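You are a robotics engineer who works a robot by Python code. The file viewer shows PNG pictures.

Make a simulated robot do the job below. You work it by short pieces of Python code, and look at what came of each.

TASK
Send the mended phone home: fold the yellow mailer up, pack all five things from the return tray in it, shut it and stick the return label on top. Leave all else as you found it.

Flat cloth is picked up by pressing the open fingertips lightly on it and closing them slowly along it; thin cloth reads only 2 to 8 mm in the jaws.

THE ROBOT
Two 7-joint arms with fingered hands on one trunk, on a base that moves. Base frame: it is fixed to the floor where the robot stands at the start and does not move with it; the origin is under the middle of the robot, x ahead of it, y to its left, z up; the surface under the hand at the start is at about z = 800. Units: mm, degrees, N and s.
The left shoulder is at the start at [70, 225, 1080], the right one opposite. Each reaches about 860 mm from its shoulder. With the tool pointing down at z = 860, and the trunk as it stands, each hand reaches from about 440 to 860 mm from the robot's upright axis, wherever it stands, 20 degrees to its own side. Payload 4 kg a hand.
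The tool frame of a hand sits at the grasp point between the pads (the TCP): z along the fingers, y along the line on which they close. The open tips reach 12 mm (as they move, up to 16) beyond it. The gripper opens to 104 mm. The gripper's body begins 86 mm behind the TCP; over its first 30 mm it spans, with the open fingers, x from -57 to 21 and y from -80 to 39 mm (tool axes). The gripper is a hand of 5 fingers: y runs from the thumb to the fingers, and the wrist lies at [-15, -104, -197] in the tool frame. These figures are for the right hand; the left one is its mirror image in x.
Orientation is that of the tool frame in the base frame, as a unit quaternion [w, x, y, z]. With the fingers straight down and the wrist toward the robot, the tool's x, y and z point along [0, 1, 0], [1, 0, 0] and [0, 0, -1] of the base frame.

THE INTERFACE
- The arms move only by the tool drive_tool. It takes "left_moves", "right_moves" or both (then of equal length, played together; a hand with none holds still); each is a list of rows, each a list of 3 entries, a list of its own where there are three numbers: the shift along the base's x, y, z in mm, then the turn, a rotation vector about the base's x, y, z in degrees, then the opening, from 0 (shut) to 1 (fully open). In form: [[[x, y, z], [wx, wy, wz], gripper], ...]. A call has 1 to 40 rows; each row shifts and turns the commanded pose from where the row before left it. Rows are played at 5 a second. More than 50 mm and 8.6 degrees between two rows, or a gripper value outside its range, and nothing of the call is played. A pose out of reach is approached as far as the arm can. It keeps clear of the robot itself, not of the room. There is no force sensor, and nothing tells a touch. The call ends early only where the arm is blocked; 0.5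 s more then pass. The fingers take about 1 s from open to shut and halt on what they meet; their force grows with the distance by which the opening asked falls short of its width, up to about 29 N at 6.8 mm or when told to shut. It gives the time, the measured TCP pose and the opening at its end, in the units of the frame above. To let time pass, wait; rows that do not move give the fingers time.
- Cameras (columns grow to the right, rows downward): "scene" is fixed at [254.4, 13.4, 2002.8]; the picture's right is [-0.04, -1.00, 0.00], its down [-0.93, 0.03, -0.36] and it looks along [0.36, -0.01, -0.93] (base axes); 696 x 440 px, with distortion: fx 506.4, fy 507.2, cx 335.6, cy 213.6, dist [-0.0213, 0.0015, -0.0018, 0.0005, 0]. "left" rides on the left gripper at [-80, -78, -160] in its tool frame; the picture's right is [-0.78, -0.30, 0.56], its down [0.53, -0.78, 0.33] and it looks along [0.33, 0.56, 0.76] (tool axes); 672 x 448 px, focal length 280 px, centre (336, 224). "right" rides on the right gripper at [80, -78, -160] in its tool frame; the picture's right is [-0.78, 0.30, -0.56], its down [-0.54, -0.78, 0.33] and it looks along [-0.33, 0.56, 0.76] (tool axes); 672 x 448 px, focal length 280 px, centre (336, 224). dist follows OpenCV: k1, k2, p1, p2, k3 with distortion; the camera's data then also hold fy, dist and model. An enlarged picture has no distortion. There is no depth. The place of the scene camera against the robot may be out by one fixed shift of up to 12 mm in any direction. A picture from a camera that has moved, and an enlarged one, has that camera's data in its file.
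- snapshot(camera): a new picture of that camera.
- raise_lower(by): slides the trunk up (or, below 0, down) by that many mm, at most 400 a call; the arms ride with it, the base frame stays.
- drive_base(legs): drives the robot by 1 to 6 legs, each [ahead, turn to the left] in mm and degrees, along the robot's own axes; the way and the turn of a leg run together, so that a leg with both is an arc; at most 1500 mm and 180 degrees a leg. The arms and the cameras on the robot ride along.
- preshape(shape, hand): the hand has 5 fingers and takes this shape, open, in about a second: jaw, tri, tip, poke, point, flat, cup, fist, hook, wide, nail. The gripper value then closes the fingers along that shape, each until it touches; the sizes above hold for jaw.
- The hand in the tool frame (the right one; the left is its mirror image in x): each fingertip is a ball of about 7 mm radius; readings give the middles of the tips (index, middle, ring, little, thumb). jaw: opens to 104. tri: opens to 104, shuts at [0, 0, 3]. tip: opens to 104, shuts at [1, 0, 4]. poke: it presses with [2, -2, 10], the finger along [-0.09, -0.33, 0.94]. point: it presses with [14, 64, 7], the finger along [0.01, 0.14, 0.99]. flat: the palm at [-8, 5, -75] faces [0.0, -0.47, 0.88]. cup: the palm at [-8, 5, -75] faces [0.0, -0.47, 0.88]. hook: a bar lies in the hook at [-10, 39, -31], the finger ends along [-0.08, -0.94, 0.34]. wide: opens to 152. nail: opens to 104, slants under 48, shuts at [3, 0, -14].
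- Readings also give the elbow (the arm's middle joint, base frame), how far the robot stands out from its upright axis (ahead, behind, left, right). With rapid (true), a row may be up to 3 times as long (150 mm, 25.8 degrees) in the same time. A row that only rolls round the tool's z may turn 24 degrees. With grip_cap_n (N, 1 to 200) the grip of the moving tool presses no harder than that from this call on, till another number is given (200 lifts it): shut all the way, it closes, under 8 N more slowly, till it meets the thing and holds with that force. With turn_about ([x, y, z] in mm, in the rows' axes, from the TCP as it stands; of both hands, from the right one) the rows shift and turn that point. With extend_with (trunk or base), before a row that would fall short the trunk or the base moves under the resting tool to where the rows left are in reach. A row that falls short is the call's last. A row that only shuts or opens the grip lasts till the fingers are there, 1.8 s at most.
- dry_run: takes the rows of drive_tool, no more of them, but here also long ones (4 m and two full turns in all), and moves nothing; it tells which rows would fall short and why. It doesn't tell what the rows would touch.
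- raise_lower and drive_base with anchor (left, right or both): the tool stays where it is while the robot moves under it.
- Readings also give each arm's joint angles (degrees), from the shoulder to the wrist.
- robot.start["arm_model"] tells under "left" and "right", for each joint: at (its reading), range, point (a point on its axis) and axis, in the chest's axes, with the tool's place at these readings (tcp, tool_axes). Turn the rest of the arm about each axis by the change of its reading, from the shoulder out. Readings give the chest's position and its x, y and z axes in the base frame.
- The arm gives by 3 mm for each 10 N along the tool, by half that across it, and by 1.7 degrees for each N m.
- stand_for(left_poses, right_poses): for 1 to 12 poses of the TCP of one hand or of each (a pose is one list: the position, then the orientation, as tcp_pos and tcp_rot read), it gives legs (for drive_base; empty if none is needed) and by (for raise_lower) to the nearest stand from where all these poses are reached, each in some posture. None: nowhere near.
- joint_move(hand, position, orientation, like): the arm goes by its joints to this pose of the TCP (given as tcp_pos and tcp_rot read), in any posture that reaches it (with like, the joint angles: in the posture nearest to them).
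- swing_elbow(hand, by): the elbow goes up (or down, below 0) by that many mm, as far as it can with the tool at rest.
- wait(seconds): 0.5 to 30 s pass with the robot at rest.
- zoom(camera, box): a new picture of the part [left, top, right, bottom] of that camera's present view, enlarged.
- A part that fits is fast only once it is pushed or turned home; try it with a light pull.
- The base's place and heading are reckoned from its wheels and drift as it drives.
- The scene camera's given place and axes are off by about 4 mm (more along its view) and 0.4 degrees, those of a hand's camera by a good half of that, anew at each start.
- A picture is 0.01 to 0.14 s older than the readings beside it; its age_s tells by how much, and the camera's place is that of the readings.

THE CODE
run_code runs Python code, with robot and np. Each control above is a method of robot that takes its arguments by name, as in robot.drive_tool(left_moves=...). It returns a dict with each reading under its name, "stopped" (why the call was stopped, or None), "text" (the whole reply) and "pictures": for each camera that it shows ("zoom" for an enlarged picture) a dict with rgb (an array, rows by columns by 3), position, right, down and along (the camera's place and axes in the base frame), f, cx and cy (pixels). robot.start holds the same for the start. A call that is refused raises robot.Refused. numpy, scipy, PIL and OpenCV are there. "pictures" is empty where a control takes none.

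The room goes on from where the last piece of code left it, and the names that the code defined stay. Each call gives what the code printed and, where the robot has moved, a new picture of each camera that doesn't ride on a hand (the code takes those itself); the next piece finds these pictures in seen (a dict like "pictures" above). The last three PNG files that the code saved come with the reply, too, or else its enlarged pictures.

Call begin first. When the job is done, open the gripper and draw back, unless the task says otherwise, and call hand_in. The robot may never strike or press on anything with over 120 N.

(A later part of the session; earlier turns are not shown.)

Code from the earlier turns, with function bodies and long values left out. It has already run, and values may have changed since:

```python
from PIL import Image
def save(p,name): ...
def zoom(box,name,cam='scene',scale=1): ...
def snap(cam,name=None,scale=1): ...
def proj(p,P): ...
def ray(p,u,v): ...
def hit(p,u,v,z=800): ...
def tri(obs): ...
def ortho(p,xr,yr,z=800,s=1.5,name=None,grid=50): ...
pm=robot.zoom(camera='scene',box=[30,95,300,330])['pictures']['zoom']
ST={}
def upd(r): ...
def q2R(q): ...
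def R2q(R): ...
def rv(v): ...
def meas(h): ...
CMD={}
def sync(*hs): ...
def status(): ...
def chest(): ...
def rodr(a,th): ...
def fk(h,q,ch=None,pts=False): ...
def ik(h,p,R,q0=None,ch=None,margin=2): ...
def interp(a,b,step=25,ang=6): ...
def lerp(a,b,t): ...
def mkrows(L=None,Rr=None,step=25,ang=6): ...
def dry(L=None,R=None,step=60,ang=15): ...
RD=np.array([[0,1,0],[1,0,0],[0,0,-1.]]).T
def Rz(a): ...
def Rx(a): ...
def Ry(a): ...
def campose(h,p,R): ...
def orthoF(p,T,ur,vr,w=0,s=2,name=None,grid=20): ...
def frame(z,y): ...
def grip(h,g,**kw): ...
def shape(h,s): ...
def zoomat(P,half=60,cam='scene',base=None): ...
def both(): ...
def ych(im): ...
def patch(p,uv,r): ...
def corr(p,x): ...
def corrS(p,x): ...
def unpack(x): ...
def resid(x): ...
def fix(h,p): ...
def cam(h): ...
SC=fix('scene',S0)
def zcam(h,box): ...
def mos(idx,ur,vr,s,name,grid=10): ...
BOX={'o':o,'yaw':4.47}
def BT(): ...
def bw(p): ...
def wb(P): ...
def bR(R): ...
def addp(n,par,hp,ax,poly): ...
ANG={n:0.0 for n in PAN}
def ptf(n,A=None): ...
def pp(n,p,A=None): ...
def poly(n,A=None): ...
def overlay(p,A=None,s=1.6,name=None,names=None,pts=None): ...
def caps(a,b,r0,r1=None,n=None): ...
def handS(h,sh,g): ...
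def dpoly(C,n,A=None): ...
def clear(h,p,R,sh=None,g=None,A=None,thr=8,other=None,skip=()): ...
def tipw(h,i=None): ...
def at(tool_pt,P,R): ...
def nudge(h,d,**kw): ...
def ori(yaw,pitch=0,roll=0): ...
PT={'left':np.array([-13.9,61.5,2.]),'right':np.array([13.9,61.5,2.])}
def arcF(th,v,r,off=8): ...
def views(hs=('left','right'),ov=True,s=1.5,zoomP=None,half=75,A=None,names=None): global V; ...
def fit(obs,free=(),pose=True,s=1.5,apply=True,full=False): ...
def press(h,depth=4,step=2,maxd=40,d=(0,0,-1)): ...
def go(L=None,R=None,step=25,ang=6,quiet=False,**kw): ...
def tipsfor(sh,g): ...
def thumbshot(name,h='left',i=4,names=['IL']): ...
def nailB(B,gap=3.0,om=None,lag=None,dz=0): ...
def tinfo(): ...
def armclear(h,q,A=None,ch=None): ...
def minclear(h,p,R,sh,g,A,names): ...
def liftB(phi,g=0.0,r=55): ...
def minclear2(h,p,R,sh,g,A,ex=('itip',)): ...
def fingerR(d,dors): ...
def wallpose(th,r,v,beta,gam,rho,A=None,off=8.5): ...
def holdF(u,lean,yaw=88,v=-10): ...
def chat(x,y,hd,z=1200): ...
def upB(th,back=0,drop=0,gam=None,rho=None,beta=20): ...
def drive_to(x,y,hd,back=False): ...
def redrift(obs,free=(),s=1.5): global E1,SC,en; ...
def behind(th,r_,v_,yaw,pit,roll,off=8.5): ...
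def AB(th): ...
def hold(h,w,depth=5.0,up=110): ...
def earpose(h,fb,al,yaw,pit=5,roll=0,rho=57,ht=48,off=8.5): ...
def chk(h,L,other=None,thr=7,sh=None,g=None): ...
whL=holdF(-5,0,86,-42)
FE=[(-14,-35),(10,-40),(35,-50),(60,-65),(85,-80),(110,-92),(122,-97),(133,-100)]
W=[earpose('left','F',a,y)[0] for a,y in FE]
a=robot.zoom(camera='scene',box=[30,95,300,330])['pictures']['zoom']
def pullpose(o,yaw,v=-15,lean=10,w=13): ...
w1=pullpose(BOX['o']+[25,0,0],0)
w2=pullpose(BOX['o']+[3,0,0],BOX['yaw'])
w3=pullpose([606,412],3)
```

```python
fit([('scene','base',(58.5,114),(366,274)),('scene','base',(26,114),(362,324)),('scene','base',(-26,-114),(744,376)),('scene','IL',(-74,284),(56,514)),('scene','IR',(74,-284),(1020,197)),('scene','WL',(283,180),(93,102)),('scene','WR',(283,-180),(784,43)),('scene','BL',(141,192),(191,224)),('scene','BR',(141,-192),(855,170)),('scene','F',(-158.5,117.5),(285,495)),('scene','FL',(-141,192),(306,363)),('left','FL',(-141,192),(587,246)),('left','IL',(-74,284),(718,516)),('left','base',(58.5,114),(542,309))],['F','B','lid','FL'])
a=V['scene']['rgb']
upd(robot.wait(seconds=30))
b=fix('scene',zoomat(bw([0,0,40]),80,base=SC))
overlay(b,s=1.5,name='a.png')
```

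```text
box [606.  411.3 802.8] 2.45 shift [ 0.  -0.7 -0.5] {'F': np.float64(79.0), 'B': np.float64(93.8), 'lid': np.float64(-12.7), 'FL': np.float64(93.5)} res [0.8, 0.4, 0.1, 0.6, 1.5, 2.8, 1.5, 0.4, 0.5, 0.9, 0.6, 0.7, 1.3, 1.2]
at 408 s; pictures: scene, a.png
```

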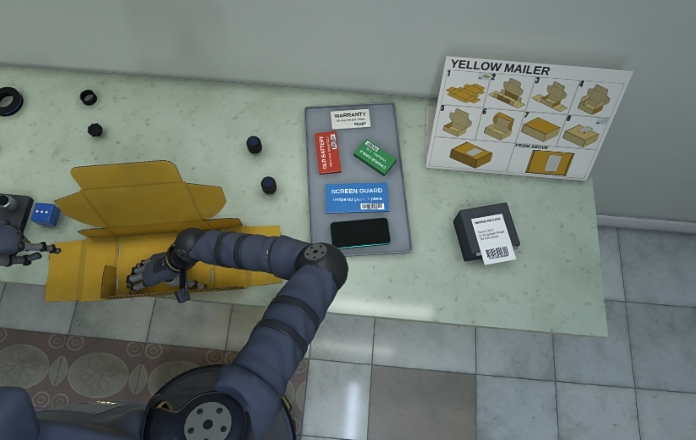

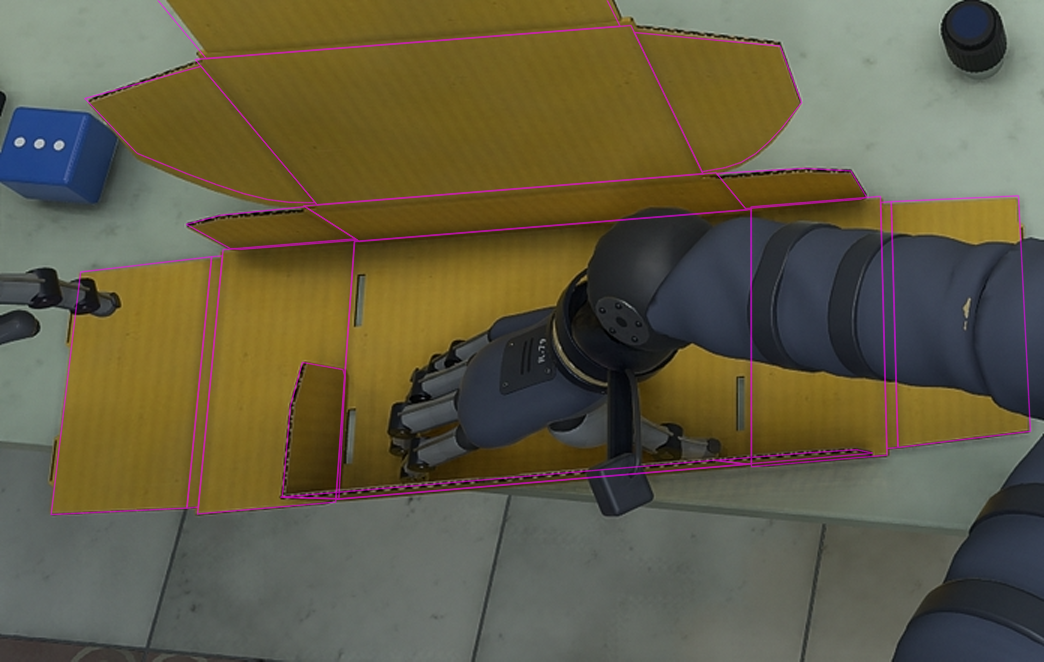

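```python
def holdF(u,lean,yaw=88,v=-10,pit=-1.3): 
    R=bR(Ry(-lean)@Rz(yaw)@Ry(-pit)@RD); return at([0,0,-14.6],bw([u,v,8]),R)
whL=holdF(-22,0,86,-32)
print(clear('right',*whL,A=dict(ANG,BL=137),skip=('base','table','SR'),thr=12))
go(R=[(CMD['right'][0]+[20,0,6],CMD['right'][1]),(whL[0]+[0,0,6],whL[1])],step=15,quiet=True); press('right',5.5)
BE=[(-10,-102,12,0,62,28),(10,-100,15,0,62,28),(35,-95,18,0,62,28),(60,-85,20,0,60,28),(85,-75,20,0,58,28),(105,-65,18,0,57,28),(120,-58,15,0,57,28),(132,-54,13,0,57,28)]
L=[earpose('left','B',*x) for x in BE]
chk('left',L,other=meas('right'))
pre=(L[0][0][0]+[0,40,0],L[0][0][1]); pre2=(pre[0]+[0,10,90],pre[1])
print(clear('left',*pre),clear('left',*pre2))
r=dry(L=[pre2,pre]+[w for w,A in L])
```

```text
[]
pressed 6 err 6.2 tips z [811.3 809.8 813.  834.3 810.7]
[720. 650. 821.] [  55.   29.  -52.   36.  106.  -87. -106.] e 0 ['BL:idist 1', 'BL:iprox 3', 'BL:itip 0'] arm 142
[696. 652. 817.] [  49.   34.  -50.   46.  109.  -85. -103.] e 0 ['BL:idist 2', 'BL:itip 0'] arm 157
[665. 645. 813.] [ 40.  40. -47.  60. 113. -78. -97.] e 0 ['BL:idist 3', 'BL:itip 0'] arm 148
[636. 627. 810.] [ 29.  47. -44.  76. 115. -63. -89.] e 0 ['BL:idist 4', 'BL:itip 1'] arm 135
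[617. 603. 810.] [ 22.  51. -44.  89. 111. -47. -77.] e 0 ['BL:idist 4', 'BL:itip 1'] arm 123
[607. 582. 812.] [ 20.  54. -47. 100.  97. -34. -57.] e 0 ['BL:idist 4', 'BL:itip 1'] arm 120
[604. 566. 815.] [ 17.  52. -45. 106.  73. -33. -31.] e 0 ['BL:idist 3', 'BL:itip 1'] arm 127
[606. 554. 817.] [ 15.  49. -42. 108.  60. -37. -18.] e 0 ['FL:thumb 4', 'BL:idist 3', 'BL:itip 1'] arm 134
['die:lcurl 2', 'die:mcurl -9', 'die:rcurl -7', 'die:thumb -4', 'die:tmeta -1'] []
13 every row is in reach
left fingertips at the last pose, as now bent (base frame): [[633.0, 499.0, 831.0], [601.0, 576.0, 871.0], [611.0, 589.0, 876.0], [619.0, 598.0, 880.0], [607.0, 525.0, 851.0]]
at 413 s; pictures: scene
```

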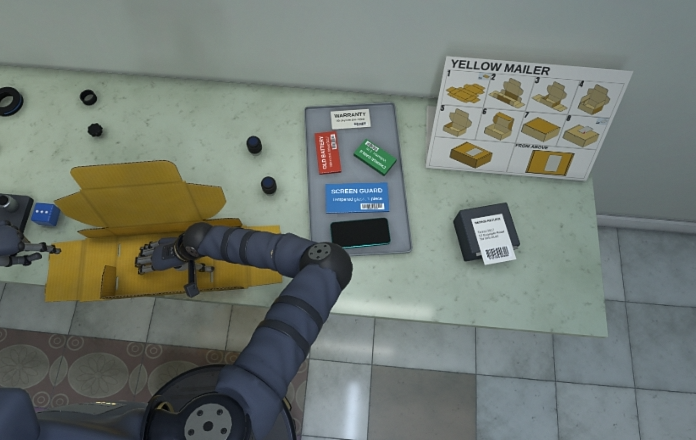

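```python
BE=[(-9,-102,12,0,62,32),(10,-100,15,0,62,30),(35,-95,18,0,62,28),(60,-85,20,0,60,28),(85,-77,20,0,58,28),(105,-70,18,0,57,28),(120,-66,16,0,57,28),(133,-64,15,0,57,28)]
L=[earpose('left','B',*x) for x in BE]; W=[w for w,A in L]
pre=(W[0][0]+[0,8,18],W[0][1]); pre1=(W[0][0]+[0,30,45],W[0][1]); pre2=(W[0][0]+[-10,50,90],W[0][1])
print([clear('left',*w,thr=10) for w in(lerp(CMD['left'],pre2,.5),pre2,pre1,lerp(pre1,pre,.5),pre,W[0])]); chk('left',L[-2:],other=meas('right'))
go(L=[pre2,pre1,pre,W[0]],step=15,quiet=True)
go(L=W[1:],step=8,ang=5)
ANG['BL']=131
overlay(cam('left'),s=1.4,name='a.png')
go(L=[W[6],W[5],W[4],earpose('left','B',65,-80,20,0,60,28)[0]],step=8,quiet=True)
ANG['BL']=88
v=views(hs=('left',),half=70,zoomP=bw([0,40,40]))
```

```text
[[], [], [], [], [], []]
[612. 568. 814.] [ 29.  55. -58. 100.  95. -31. -51.] e 0 ['BL:idist 3', 'BL:itip 1'] arm 124
[617. 557. 815.] [ 30.  53. -59. 101.  87. -30. -41.] e 0 ['BL:idist 3', 'BL:itip 0'] arm 120
left p [618.2 557.1 814.6] err [ 1.3  0.4 -0.5] rot err [-0.2 -0.5  0.3] w 0.0 point q [ 33.3  54.7 -63.9 101.1  88.2 -27.  -41.3] elb [ 331.5  889.3 1072.7]
right p [584.5 379.4 795.4] err [-0.9  1.4  5.2] rot err [ 1.4 -0.6  0.1] w 151.8 wide q [  67.8   33.2 -105.1   95.5   87.2  -31.7  -32. ] elb [ 484.8   17.8 1127.1]
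t 422.1 stopped None base [147.6, 399.7, 0.7] chest [145.1, 401.9, 1238.7]
at 425 s; pictures: scene, a.png, left.png, scene.png
```

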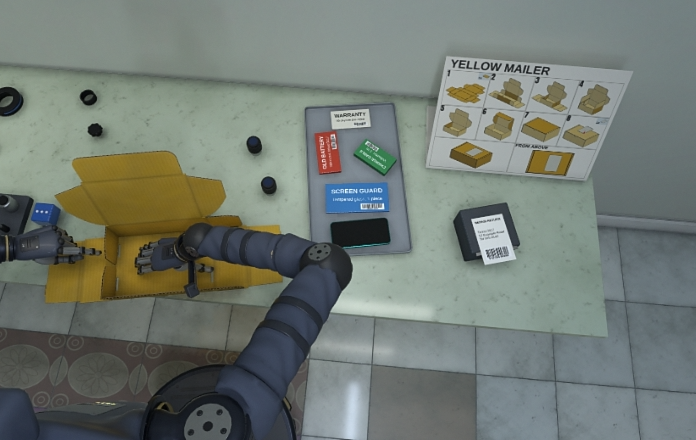

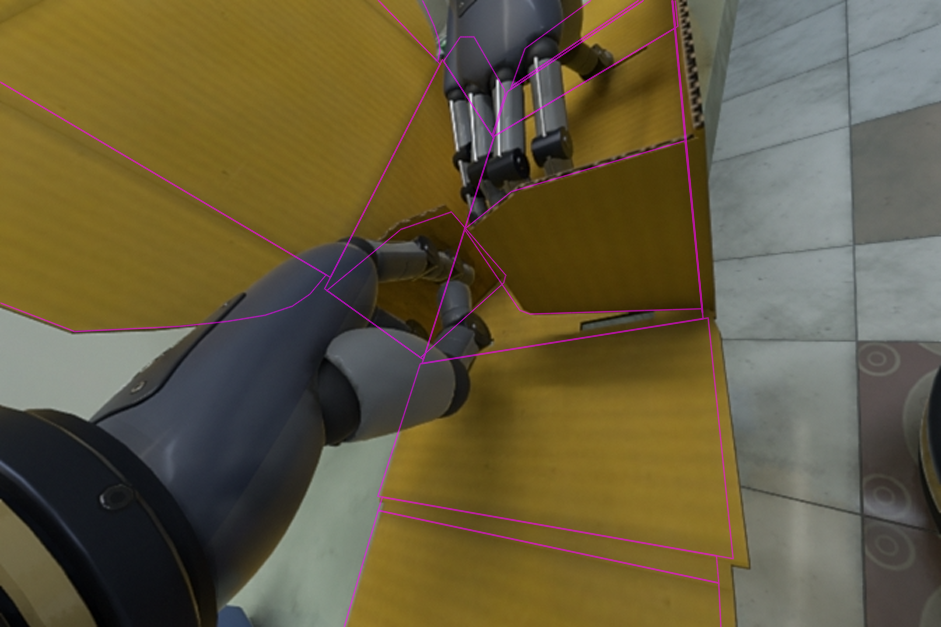

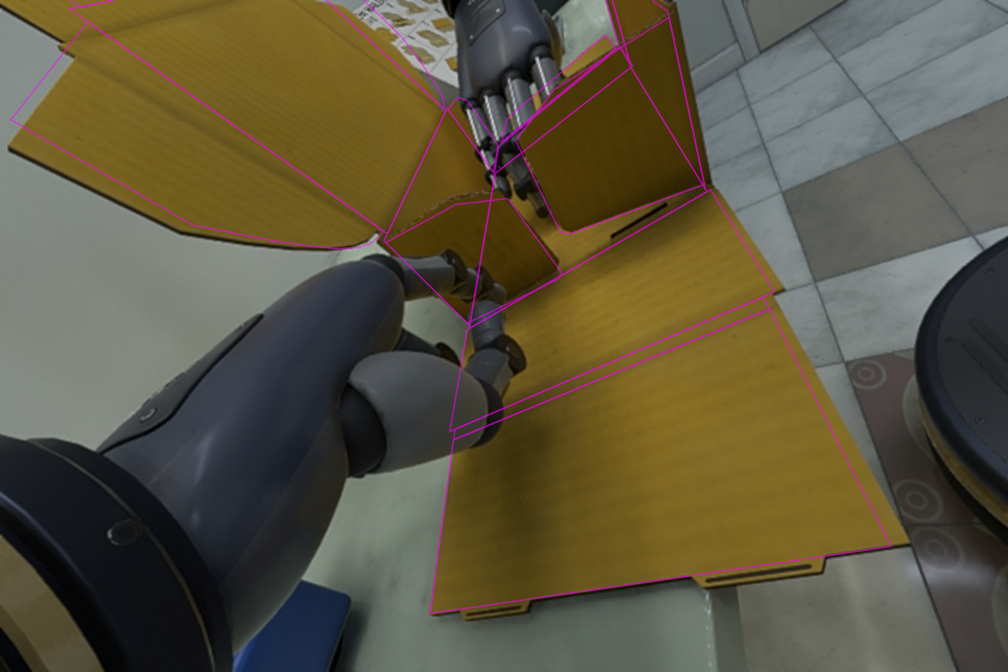

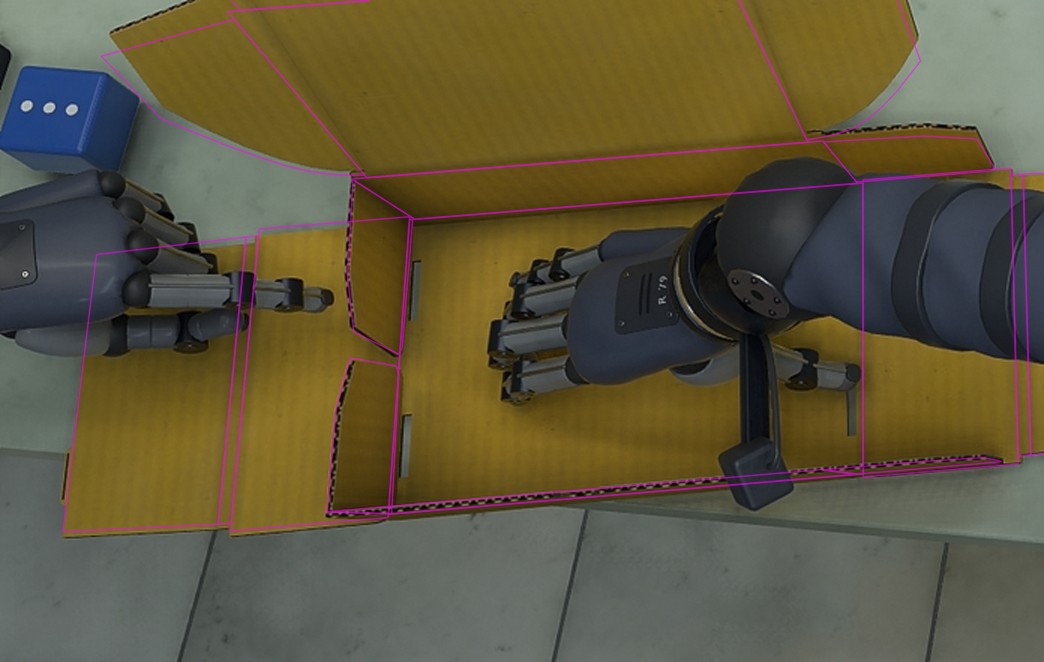

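```python
fit([('scene','base',(58.5,114),(417,261)),('scene','base',(26,114),(414,320)),('scene','base',(-58.5,-114),(852,435)),('scene','IL',(-74,284),(64,537)),('scene','SR',(81,-199.5),(1011,171)),('scene','WL',(283,180),(110,34)),('scene','BL',(141,192),(352,326)),('scene','BR',(141,-192),(976,127)),('scene','F',(-158.5,117.5),(326,517)),('scene','FL',(-141,192),(352,359)),('left','FL',(-141,192),(518,139)),('left','IL',(-74,284),(909,546)),('left','IL',(74,284),(431,614)),('left','WL',(283,180),(8,149))],['F','B','lid','FL','BL'])
go(L=[(CMD['left'][0]+[-20,15,30],CMD['left'][1]),(bw([-20,230,130]),ori(-70,5))],quiet=True)
nudge('right',[0,0,110],quiet=True)
go(R=(bw([-40,-230,140]),ori(50)),quiet=True)
shape('left','wide'); shape('right','point')
def holdW(h,u,v,g=1.0,yaw=86,pit=-1.3,lean=0):
    s=-1 if h=='left' else 1
    R=bR(Ry(-lean)@Rz(s*yaw)@Ry(-pit)@RD); T=tipsfor('wide',g); zc=(T[0,2]+T[4,2])/2
    return at([0,0,zc],bw([u,v,8]),R)+(g,)
whR=holdW('left',-22,32,0.78)
print(clear('left',*whR[:2],g=0.78,A=dict(ANG,BR=137,FR=137),skip=('base','table'),thr=15), clear('left',whR[0]+[0,0,60],whR[1],g=0.78,thr=15))
BE=[(-9,-102,12,0,62,32),(10,-100,15,0,62,30),(35,-95,18,0,62,28),(60,-85,20,0,60,28),(85,-77,20,0,58,28),(105,-70,18,0,57,28),(120,-66,16,0,57,28),(133,-64,15,0,57,28)]
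LB=[earpose('right','B',*x) for x in BE]; chk('right',LB,other=whR[:2]+('wide',0.78))
FE=[(-14,-45,10,0,60,28),(10,-50,12,0,60,28),(35,-60,14,0,60,28),(60,-72,14,0,60,28),(85,-85,14,0,58,28),(105,-95,14,0,57,28),(120,-102,14,0,57,28),(131,-105,14,0,57,28)]
LF=[earpose('right','F',*x) for x in FE]; chk('right',LF,other=whR[:2]+('wide',0.78))
```

```text
box [604.3 411.  802.8] 2.75 shift [-1.7 -0.3  0.3] {'F': np.float64(79.5), 'B': np.float64(89.6), 'lid': np.float64(-13.0), 'FL': np.float64(93.9), 'BL': np.float64(89.0)} res [1.0, 0.9, 0.8, 0.5, 1.4, 2.0, 0.9, 2.2, 1.2, 0.8, 0.4, 1.1, 1.7, 0.5]
['FL:thumb 5', 'FL:ttip 8'] ['FL:thumb 6', 'FL:ttip 7']
[739. 183. 824.] [  63.   23.  -70.   23.  119.  -88. -115.] e 0 ['BR:idist 1', 'BR:iprox 3', 'BR:itip 0', 'eye2:lcurl -0', 'eye2:mcurl 6', 'eye2:rcurl -2'] arm 134
[717. 179. 819.] [  58.   31.  -68.   36.  122.  -84. -110.] e 0 ['BR:idist 2', 'BR:itip 0', 'eye2:lcurl -2'] arm 154
[685. 184. 814.] [  51.   39.  -66.   53.  125.  -76. -104.] e 0 ['BR:idist 3', 'BR:itip 1'] arm 149
[655. 199. 812.] [ 43.  48. -64.  71. 128. -60. -96.] e 0 ['BR:idist 3', 'BR:itip 1'] arm 137
[636. 221. 812.] [ 39.  53. -65.  83. 126. -46. -87.] e 0 ['BR:idist 4', 'BR:itip 0'] arm 125
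[628. 241. 814.] [ 40.  55. -70.  92. 118. -34. -74.] e 0 ['BR:idist 4', 'BR:itip 0'] arm 123
[626. 255. 816.] [ 43.  55. -75.  96. 108. -27. -60.] e 0 ['BR:idist 4', 'BR:itip 0'] arm 120
[629. 267. 817.] [ 46.  54. -78.  98. 101. -24. -50.] e 0 ['BR:idist 3', 'BR:itip 0'] arm 112
[475. 178. 817.] [ 23.  81. -77. 127.   4. -13.  48.] e 0 ['FR:idist -0', 'FR:iprox -1', 'FR:itip 0'] arm 180
[505. 173. 820.] [  52.   79. -103.  121.   18.   -5.   36.] e 0 ['FR:idist 1', 'FR:iprox 4', 'FR:itip 1'] arm 183
[540. 177. 822.] [  83.   71. -133.  112.    9.    8.   48.] e 0 ['FR:idist 2', 'FR:itip 1'] arm 164
[572. 193. 826.] [  91.   59. -140.  102.    5.   20.   54.] e 0 ['FR:idist 3', 'FR:itip 0'] arm 156
[594. 218. 828.] [  92.   49. -141.   93.    2.   32.   56.] e 0 ['FR:idist 3', 'FR:itip 0'] arm 151
[603. 241. 828.] [  91.   41. -141.   86.   -0.   40.   55.] e 0 ['FR:idist 4', 'FR:itip 0'] arm 112
[606. 259. 827.] [  90.   37. -140.   82.   -2.   45.   55.] e 0 ['FR:idist 4', 'FR:itip 0'] arm 83
[603. 270. 826.] [  90.   34. -140.   82.   -2.   46.   55.] e 0 ['FR:idist 4', 'FR:itip 0'] arm 68
at 433 s; pictures: scene
```

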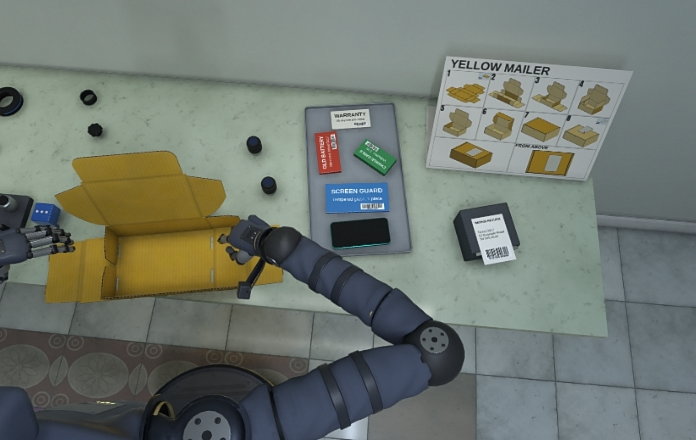

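```python
whR=holdW('left',-22,25,0.78)
go(L=[(bw([-22,120,150]),whR[1],0.78),(whR[0]+[0,0,120],whR[1],0.78),(whR[0]+[0,0,4],whR[1],0.78)],quiet=True); press('left',5.0)
print(wb(tipw('left')))
BE=[(-8,-94,8,0,62,54),(8,-92,10,0,62,52),(25,-90,14,0,62,44),(45,-87,18,0,61,34),(65,-83,20,0,60,28),(85,-77,20,0,58,28),(105,-70,18,0,57,28),(120,-66,16,0,57,28),(133,-64,15,0,57,28)]
LB=[earpose('right','B',*x) for x in BE]; chk('right',LB,other=meas('left'),thr=14)
W=[w for w,A in LB]
pre=(W[0][0]+[0,-30,15],W[0][1]); pre2=(W[0][0]+[-10,-60,70],W[0][1])
print([clear('right',*w,thr=14) for w in(lerp(CMD['right'],pre2,.5),pre2,lerp(pre2,pre,.5),pre,lerp(pre,W[0],.5))])
r=dry(R=[pre2,pre]+W)
```

```text
pressed 5 err 5.8 tips z [809.6 810.1 813.2 832.9 809.2]
[[-21.1 -42.    6.8]
 [ -3.4 -40.7   7.3]
 [ 11.3 -41.2  10.4]
 [ 27.4 -36.5  30.1]
 [-24.3  90.6   6.4]]
[730. 179. 850.] [ 63.  37. -75.  51. 121. -74. -96.] e 0 ['BR:idist 0', 'BR:itip 0'] arm 143
[711. 175. 846.] [ 60.  42. -74.  58. 123. -71. -94.] e 0 ['BR:idist 1', 'BR:itip 1', 'eye2:lcurl 14'] arm 149
[691. 177. 834.] [ 55.  45. -72.  62. 126. -68. -96.] e 0 ['BR:idist 2', 'BR:itip 1'] arm 158
[668. 187. 820.] [ 50.  48. -71.  67. 130. -63. -97.] e 0 ['BR:idist 3', 'BR:itip 0'] arm 152
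[650. 203. 812.] [ 45.  51. -70.  74. 131. -55. -95.] e 0 ['BR:idist 4', 'BR:itip 1'] arm 135
[636. 221. 812.] [ 43.  54. -71.  84. 130. -44. -89.] e 0 ['BR:idist 4', 'BR:itip 0'] arm 125
[628. 241. 814.] [ 45.  56. -76.  92. 123. -31. -76.] e 0 ['BR:idist 4', 'BR:itip 0'] arm 123
[626. 255. 816.] [ 49.  56. -83.  97. 113. -24. -62.] e 0 ['BR:idist 4', 'BR:itip 0'] arm 120
[629. 267. 817.] [ 53.  55. -88.  98. 106. -21. -52.] e 0 ['BR:idist 3', 'BR:itip 0'] arm 112
[[], [], [], [], ['BR:idist 10', 'BR:itip 8']]
14 every row is in reach
right fingertips at the last pose, as now bent (base frame): [[640.0, 329.0, 833.0], [629.0, 244.0, 872.0], [642.0, 235.0, 876.0], [652.0, 228.0, 880.0], [622.0, 296.0, 851.0]]
at 439 s; pictures: scene
```

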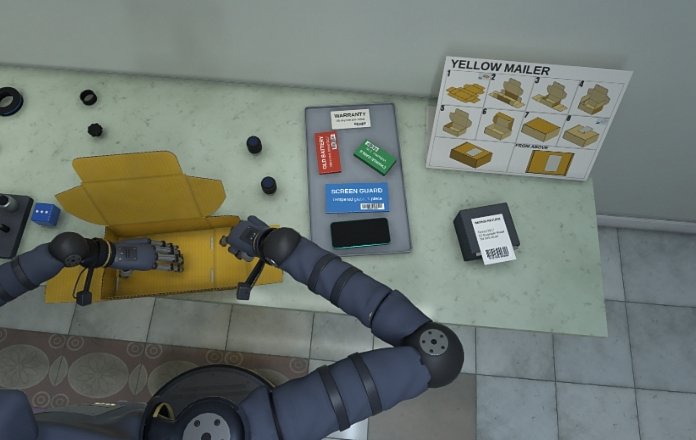

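```python
go(R=[pre2,pre,W[0]],step=15)
v=views(half=60,zoomP=bw([80,-180,40]))
```

```text
left p [584.4 432.2 809.9] err [ 3.2 -2.8  7.8] rot err [-2.3 -1.1 -0.1] w 118.1 wide q [ 43.6  33.6 -71.1  98.8  69.6 -52.2 -31.2] elb [ 414.1  799.  1034.2]
right p [730.4 179.1 850.7] err [-0.1  0.1  0.6] rot err [-0.2 -0.2 -0.2] w 0.0 point q [ 69.   38.1 -89.9  51.6 132.9 -69.7 -99. ] elb [ 475.3   -6.9 1137.8]
t 443.5 stopped None base [147.6, 399.7, 0.7] chest [145.3, 402.0, 1238.3]
at 443 s; pictures: scene, left.png, right.png, scene.png
```

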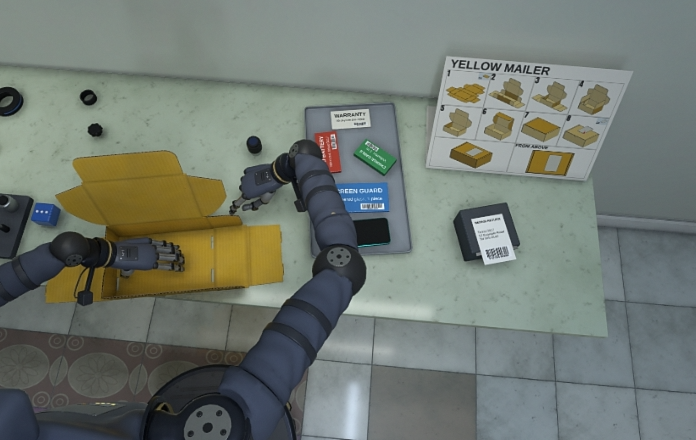

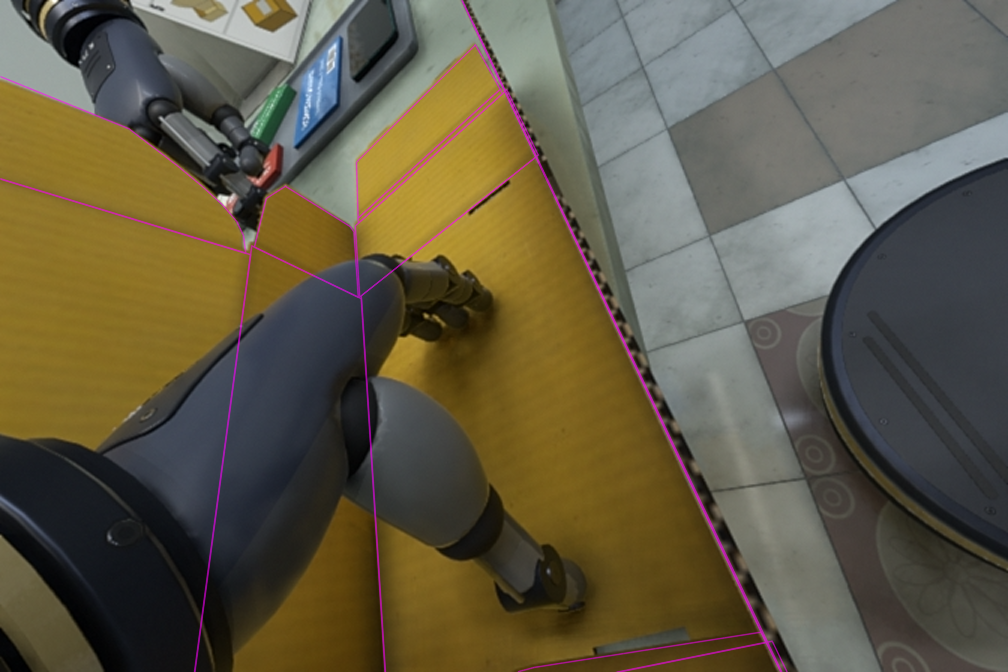

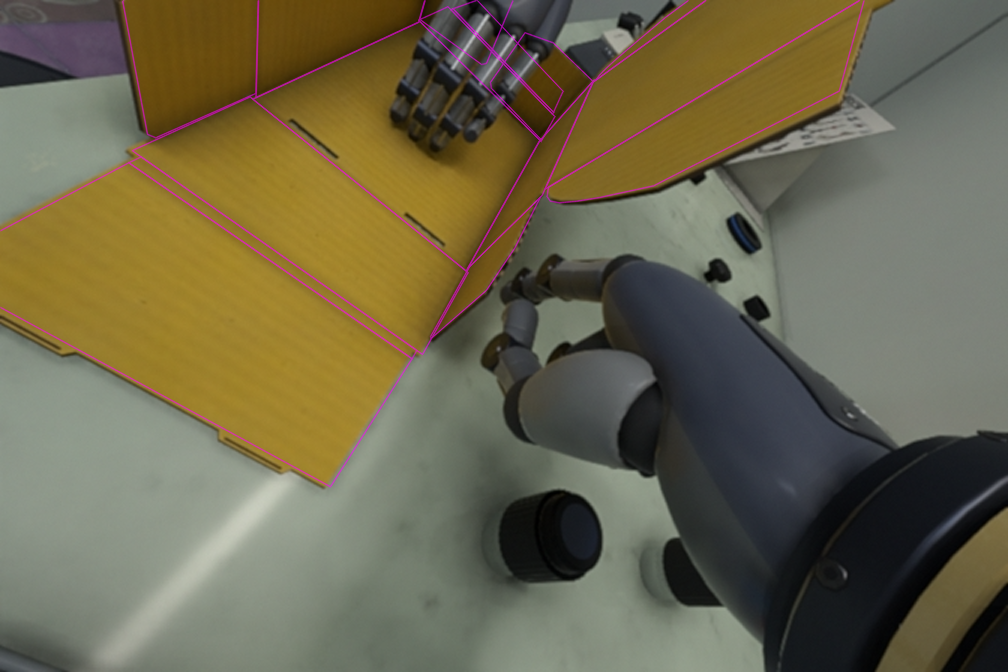

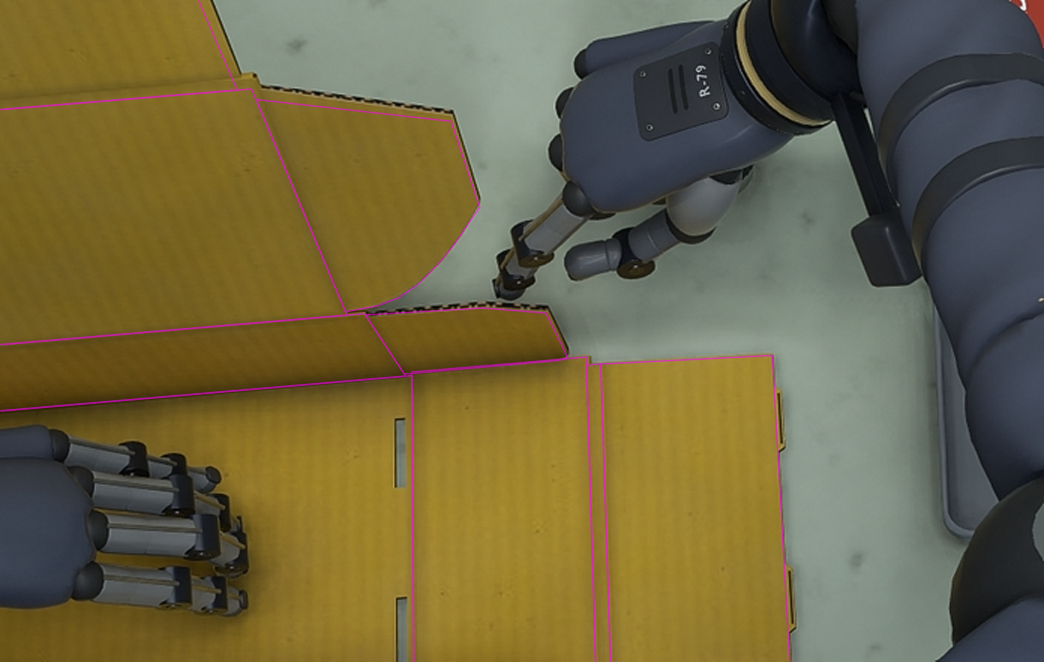

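```python
nudge('left',[0,0,1.5],quiet=True)
go(R=W[1:],step=8,ang=5,quiet=True)
go(R=[W[7],W[6],W[5],W[4]],step=8,quiet=True)
ANG['BR']=89
FE=[(-14,-50,10,0,61,28),(10,-55,12,0,60,28),(35,-63,14,0,60,26),(60,-72,14,0,60,24),(85,-85,14,0,58,22),(105,-95,14,0,57,22),(120,-100,14,0,57,22),(131,-102,14,0,57,22)]
LF=[earpose('right','F',*x) for x in FE]; WF=[w for w,A in LF]
a=(CMD['right'][0]+[-20,-50,20],CMD['right'][1]); b=(WF[0][0]+[10,-45,15],WF[0][1])
print([clear('right',*w,thr=10) for w in(a,lerp(a,b,.3),lerp(a,b,.6),b,lerp(b,WF[0],.5))]); chk('right',LF[-3:],other=meas('left'))
go(R=[a,b,WF[0]],step=15)
v=views(half=70,zoomP=bw([0,-100,40]))
```

```text
[[], [], [], [], []]
[605. 241. 822.] [ 59.  52. -90.  86. 131. -51. -93.] e 0 ['FR:idist 4', 'FR:itip 1'] arm 111
[605. 258. 821.] [ 60.  48. -91.  83. 130. -54. -94.] e 0 ['FR:idist 4', 'FR:itip 0', 'BR:lcurl -3', 'BR:mcurl 3', 'BR:rcurl -1'] arm 87
[602. 268. 820.] [ 61.  46. -91.  83. 130. -55. -94.] e 0 ['FR:idist 4', 'FR:itip 0', 'BR:lcurl -9', 'BR:mcurl -1', 'BR:rcurl -9'] arm 76
left p [584.4 432.7 809.5] err [ 3.2 -2.3  5.9] rot err [-2.1 -0.9 -0.1] w 118.7 wide q [ 43.7  33.6 -71.2  98.9  69.4 -52.4 -30.8] elb [ 413.   797.8 1033.1]
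right p [481.  174.5 816.3] err [ 1.  -0.  -1.1] rot err [-0.3  0.1 -0.5] w 95.9 point q [ 30.5  81.1 -82.4 124.9  25.7 -10.1  25.4] elb [ 263.6 -143.5 1178.6]
t 455.5 stopped None base [147.6, 399.7, 0.7] chest [147.2, 401.7, 1238.6]
at 455 s; pictures: scene, left.png, right.png, scene.png
```

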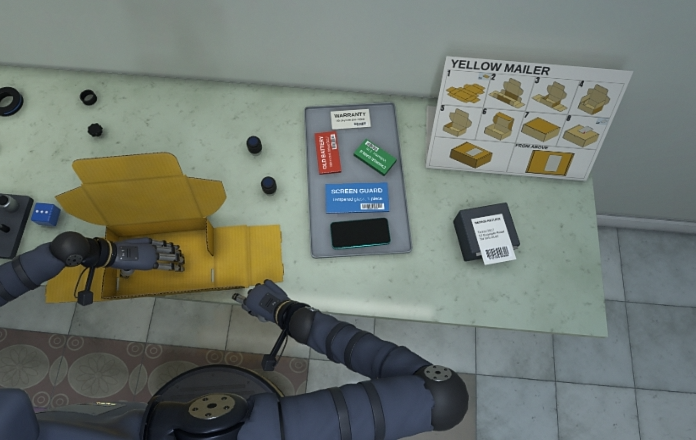

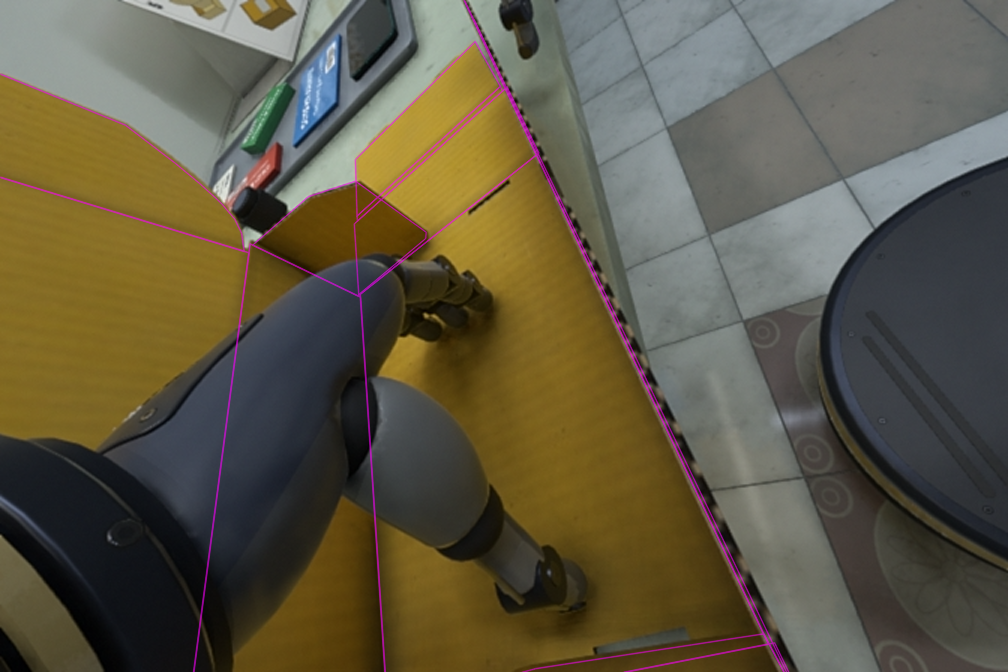

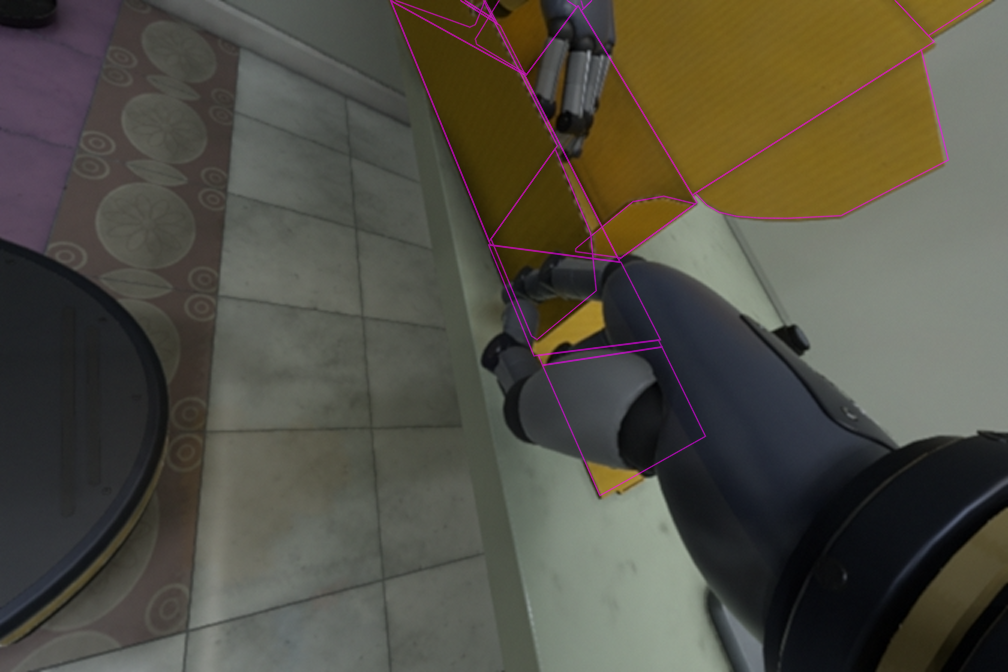

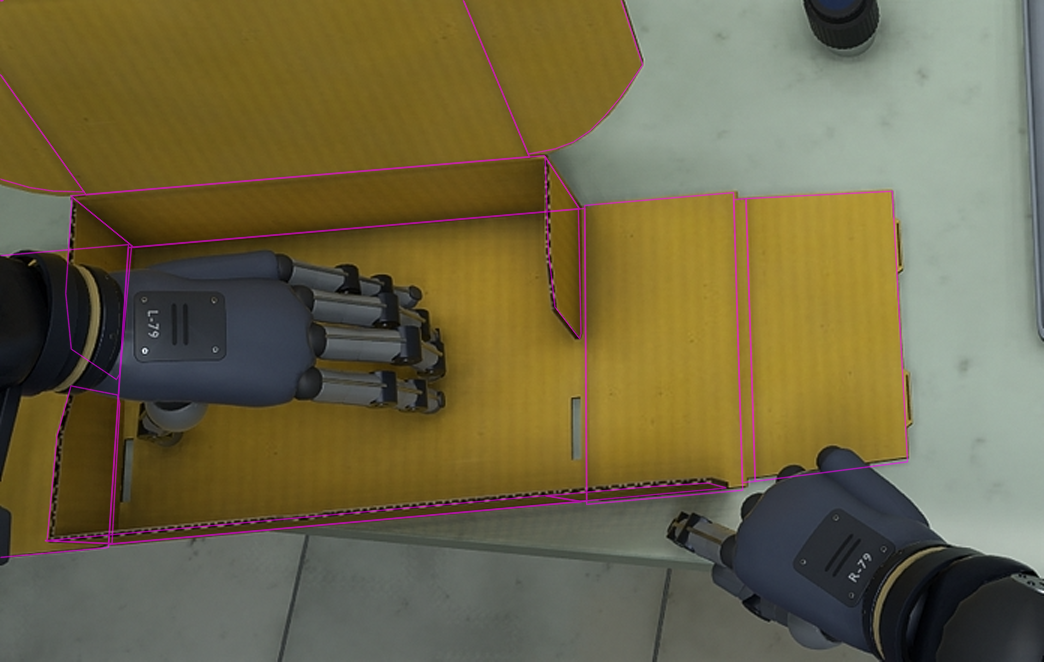

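```python
best=[]
for yaw in(-70,-78,-86,-94):
  for pit in(8,16,24):
    for roll in(0,12,24):
      for rho in (50,57):
        w,A=earpose('right','F',131,yaw,pit,roll,rho,26); a,b=minclear2('right',*w,'point',1,A); best.append((round(min(a,10)+min(b,0),1),yaw,pit,roll,rho))
best.sort(reverse=True); print(best[:8])
_,yaw,pit,roll,rho=best[0]
FE=[(-14,-50,10,0,61,28),(10,-55,12,0,60,28),(35,-63,14,0,60,26),(60,-70,15,0,59,26),(85,(yaw-70)/2,(pit+15)/2,roll/2,57,26),(105,yaw,pit,roll,rho,26),(120,yaw,pit,roll,rho,26),(131,yaw,pit,roll,rho,26)]
LF=[earpose('right','F',*x) for x in FE]; WF=[w for w,A in LF]; chk('right',LF[3:],other=meas('left'))
```

```text
[(10, -70, 24, 0, 57), (10, -70, 24, 0, 50), (10, -70, 16, 0, 57), (10, -70, 16, 0, 50), (10, -70, 8, 0, 57), (10, -70, 8, 0, 50), (10, -78, 24, 12, 57), (10, -78, 24, 12, 50)]
[569. 194. 823.] [ 21.  64. -52. 104. 110. -37. -70.] e 0 ['FR:idist 3', 'FR:itip 0'] arm 151
[578. 219. 820.] [ 20.  60. -50. 101. 113. -36. -74.] e 0 ['FR:idist 4', 'FR:itip 0'] arm 132
[578. 240. 816.] [ 17.  57. -48. 100. 117. -36. -80.] e 0 ['FR:idist 4', 'FR:itip 0'] arm 112
[574. 255. 815.] [ 18.  56. -50. 101. 114. -34. -77.] e 0 ['FR:idist 4', 'FR:itip 0'] arm 107
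[569. 264. 814.] [ 18.  56. -51. 103. 112. -32. -75.] e 0 ['FR:idist 3', 'FR:itip 0'] arm 104
at 455 s; pictures: none, as the robot has not moved
```

```python
go(R=WF[1:],step=8,ang=5,quiet=True)
go(R=[WF[6],WF[5],WF[4],WF[3]],step=8,quiet=True)
ANG['FR']=88
go(R=(bw([-40,-230,130]),ori(45,0)))
v=views(half=70,zoomP=bw([0,-20,40]))
```

```text
left p [583.8 432.3 810.3] err [ 2.6 -2.7  6.7] rot err [-2.1 -0.9 -0.1] w 119.1 wide q [ 44.1  33.7 -71.9  98.7  69.7 -51.8 -30.8] elb [ 414.5  799.2 1039.2]
right p [573.9 179.5 933.2] err [-1.5  0.2  0.4] rot err [-0.1  0.  -0.4] w 96.0 point q [   9.1   53.3  -14.5  125.9 -117.    71.5  171.8] elb [ 276.2  -84.6 1044.2]
t 468.4 stopped None base [147.6, 399.7, 0.7] chest [144.0, 402.4, 1238.5]
at 468 s; pictures: scene, left.png, right.png, scene.png
```

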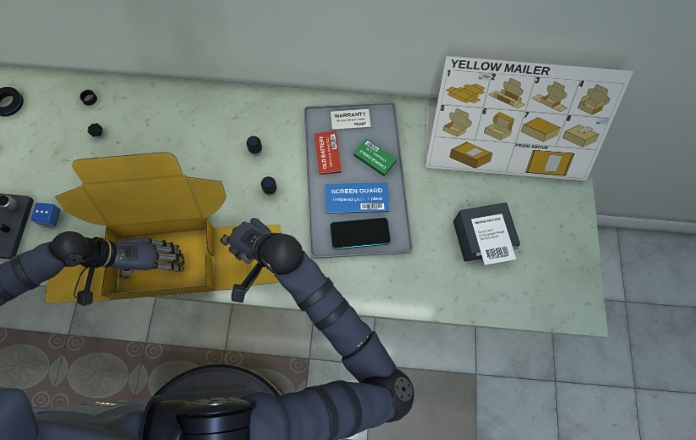

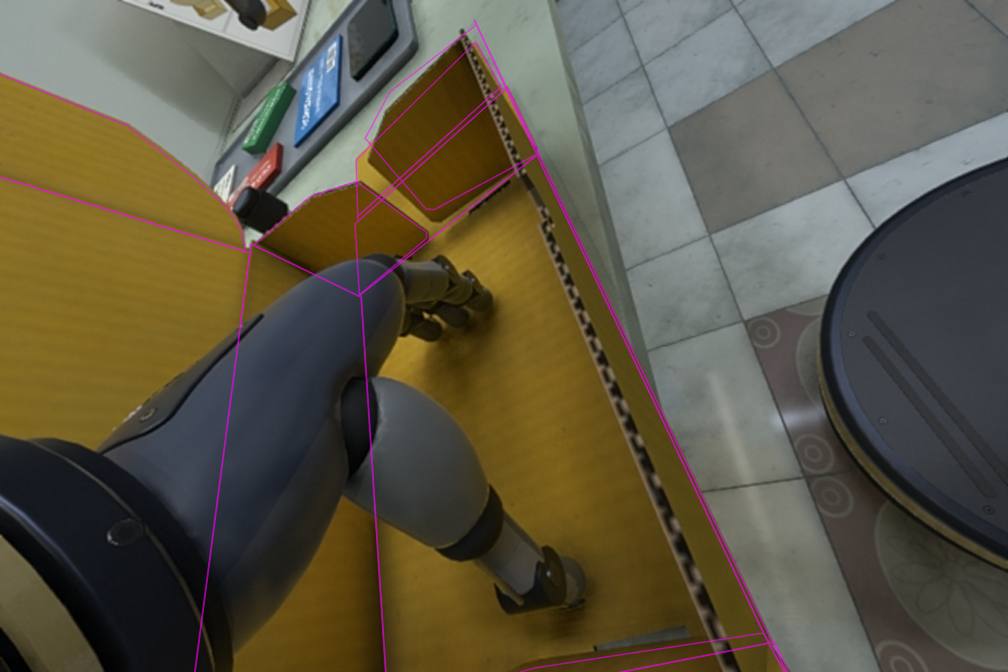

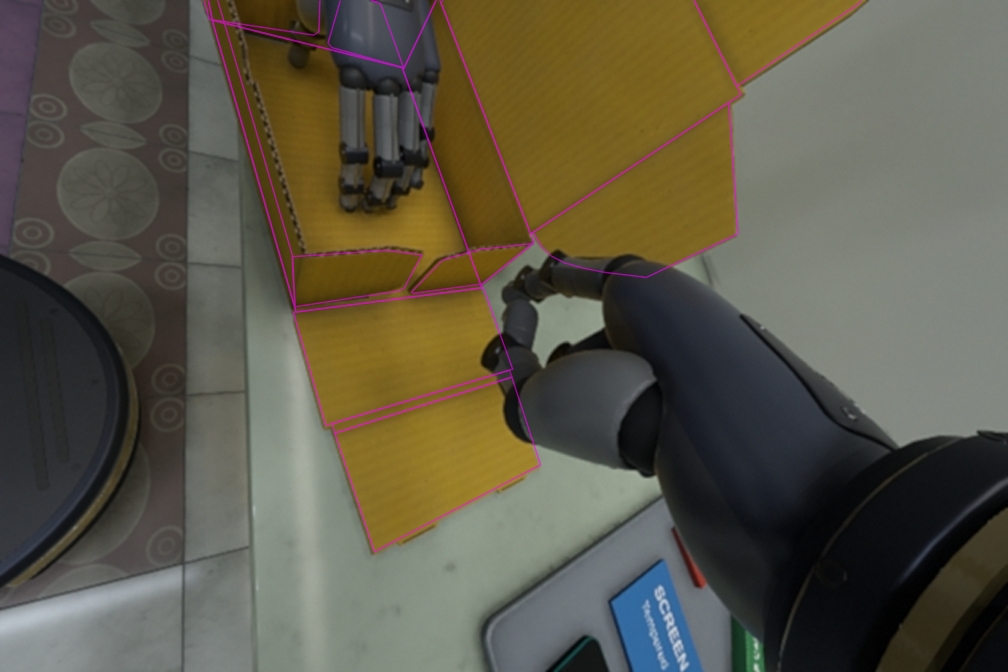

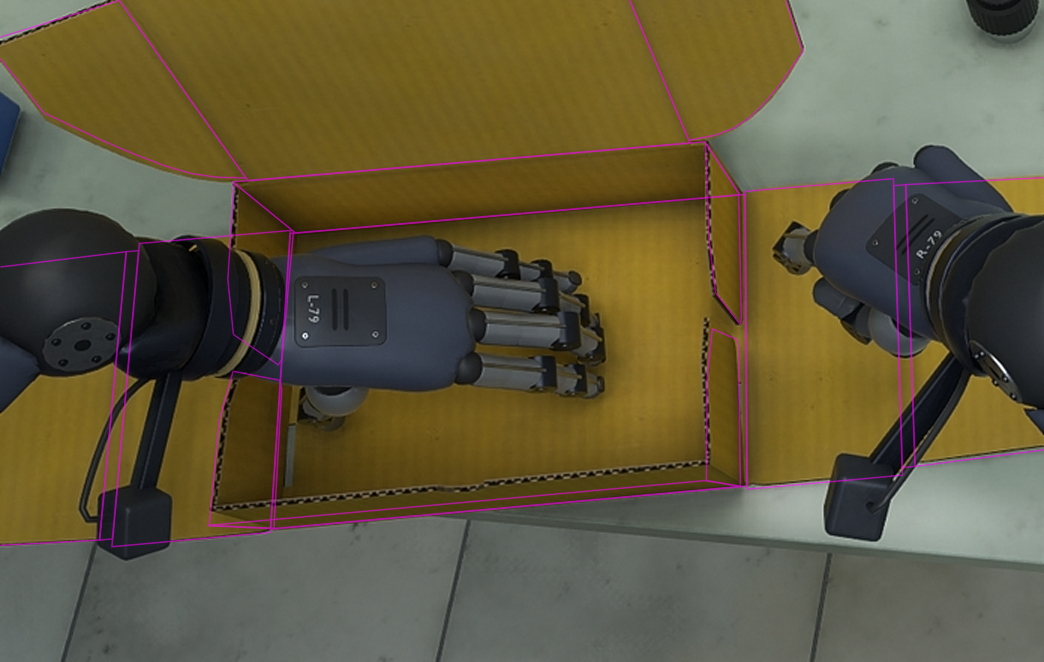

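```python
fit([('scene','F',(-158.5,117.5),(213,509)),('scene','F',(-158.5,-117.5),(708,463)),('scene','FR',(-141,-192),(707,319)),('left','FR',(-141,-192),(368,146)),('scene','BR',(141,-192),(714,292)),('left','BR',(141,-192),(358,181)),('scene','B',(158,-117.5),(707,142)),('scene','FL',(-141,192),(232,376))],['F','FR','BR','B','FL'],pose=False)
def unflip(h,lift=None):
    q=np.array(ST[h+'_joint angles'],float)
    if q[5]<0: print('fine',q); return
    ql=q.copy(); ql[4]=(q[4]+360)%360-180; ql[5]*=-1; ql[6]=(q[6]+360)%360-180
    p,R=CMD[h]
    try:
        upd(robot.joint_move(hand=h,position=p.tolist(),orientation=R2q(R),like=ql.tolist())); print('now',ST[h+'_joint angles'])
    except robot.Refused as e: print('refused',e)
qa=np.array(ST['right_joint angles'],float); qb=np.array([20,65,-35,115,-117,18,160.])
W=[fk('right',qa+(qb-qa)*t) for t in np.linspace(0,1,5)[1:]]
for w in W: print(w[0],w[1][:,2],clear('right',*w,other=meas('left'),thr=30))
```

```text
box [604.3 411.  802.8] 2.75 shift [0. 0. 0.] {'F': np.float64(83.3), 'FR': np.float64(89.6), 'BR': np.float64(89.3), 'B': np.float64(90.0), 'FL': np.float64(92.2)} res [3.2, 3.1, 1.8, 3.2, 0.5, 0.6, 1.2, 6.0]
[608.9 189.2 938.5] [ 0.1  0.1 -1. ] []
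[642.  193.3 948.8] [ 0.3  0.1 -0.9] []
[671.6 191.  962.6] [ 0.4  0.2 -0.9] ['WR:idist 15', 'WR:itip 10']
[697.  182.1 979.9] [ 0.6  0.2 -0.8] ['WR:idist 1', 'WR:itip -5']
at 468 s; pictures: none, as the robot has not moved
```

```python
go(R=(CMD['right'][0]+[10,-130,50],Rz(15)@CMD['right'][1]))
qa=np.array(ST['right_joint angles'],float); qb=qa.copy(); qb[5]=18; qb[6]=min(qb[6],160)
W=[fk('right',qa+(qb-qa)*t) for t in np.linspace(0,1,5)[1:]]
for w in W: print(w[0],w[1][:,2],clear('right',*w,other=meas('left'),thr=60))
```

```text
left p [583.7 432.1 809.9] err [ 2.5 -2.9  6.3] rot err [-1.8 -1.   0. ] w 118.8 wide q [ 44.2  33.7 -72.   98.7  69.6 -51.9 -30.7] elb [ 414.5  799.2 1039.2]
right p [586.3  48.6 983.5] err [ 0.9 -0.7  0.7] rot err [-0.3  0.1 -0.3] w 96.0 point q [  6.3  66.    1.4 108.7 -85.3  78.  136. ] elb [ 258.1 -120.8 1107.2]
t 470.2 stopped None base [147.6, 399.7, 0.7] chest [144.2, 402.4, 1238.3]
[ 635.6   62.1 1006. ] [ 0.2  0.1 -1. ] []
[ 681.9   65.8 1041.2] [ 0.4  0.1 -0.9] []
[ 719.5   61.  1085.5] [ 0.6  0.2 -0.8] []
[ 745.8   48.  1135.9] [ 0.8  0.2 -0.6] []
at 470 s; pictures: scene
```

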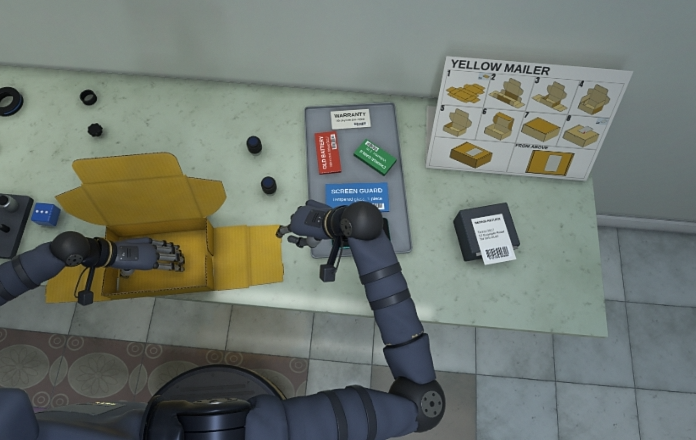

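```python
go(R=W,quiet=True); unflip('right')
go(R=[([640,60,1020],ori(50,20)),([540,130,940],ori(45,5))])
w=[at(PT['right'],arcF(th,-45,62),ori(40,10)) for th in(68,80,92.5)]
print([clear('right',*x,other=meas('left')) for x in [lerp(CMD['right'],(w[0][0]+[0,-70,15],w[0][1]),t) for t in(.3,.6,1)]+w])
r=dry(R=[(w[0][0]+[0,-70,15],w[0][1])]+w)
```

```text
now [8.1, 77.2, -9.1, 109.0, 120.1, -6.2, -61.7]
left p [583.8 431.8 809.9] err [ 2.6 -3.2  6.3] rot err [-1.9 -0.9 -0.1] w 118.8 wide q [ 44.1  33.6 -72.   98.6  69.6 -51.8 -30.8] elb [ 412.2  799.7 1038.8]
right p [539.  131.3 939.7] err [-1.   1.3 -0.3] rot err [-0.1 -0.1  0.3] w 96.0 point q [-17.   91.3  -8.1 129.3  81.1 -28.3  -9.6] elb [ 242.3 -152.8 1236.5]
t 481.7 stopped None base [147.6, 399.7, 0.7] chest [145.8, 402.0, 1240.1]
[[], [], [], ['F:lcurl 6', 'FR:lcurl 8'], ['F:idist 5', 'F:itip 4', 'F:lcurl 4', 'F:rcurl 6', 'FR:lcurl 6'], ['F:idist -8', 'F:itip -6', 'F:lcurl 6', 'F:mcurl 4', 'F:rcurl 3', 'FR:lcurl 7', 'FR:rcurl 7']]
7 every row is in reach
right fingertips at the last pose, as now bent (base frame): [[523.0, 363.0, 867.0], [481.0, 292.0, 912.0], [489.0, 279.0, 917.0], [496.0, 269.0, 920.0], [493.0, 341.0, 888.0]]
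at 482 s; pictures: scene
```

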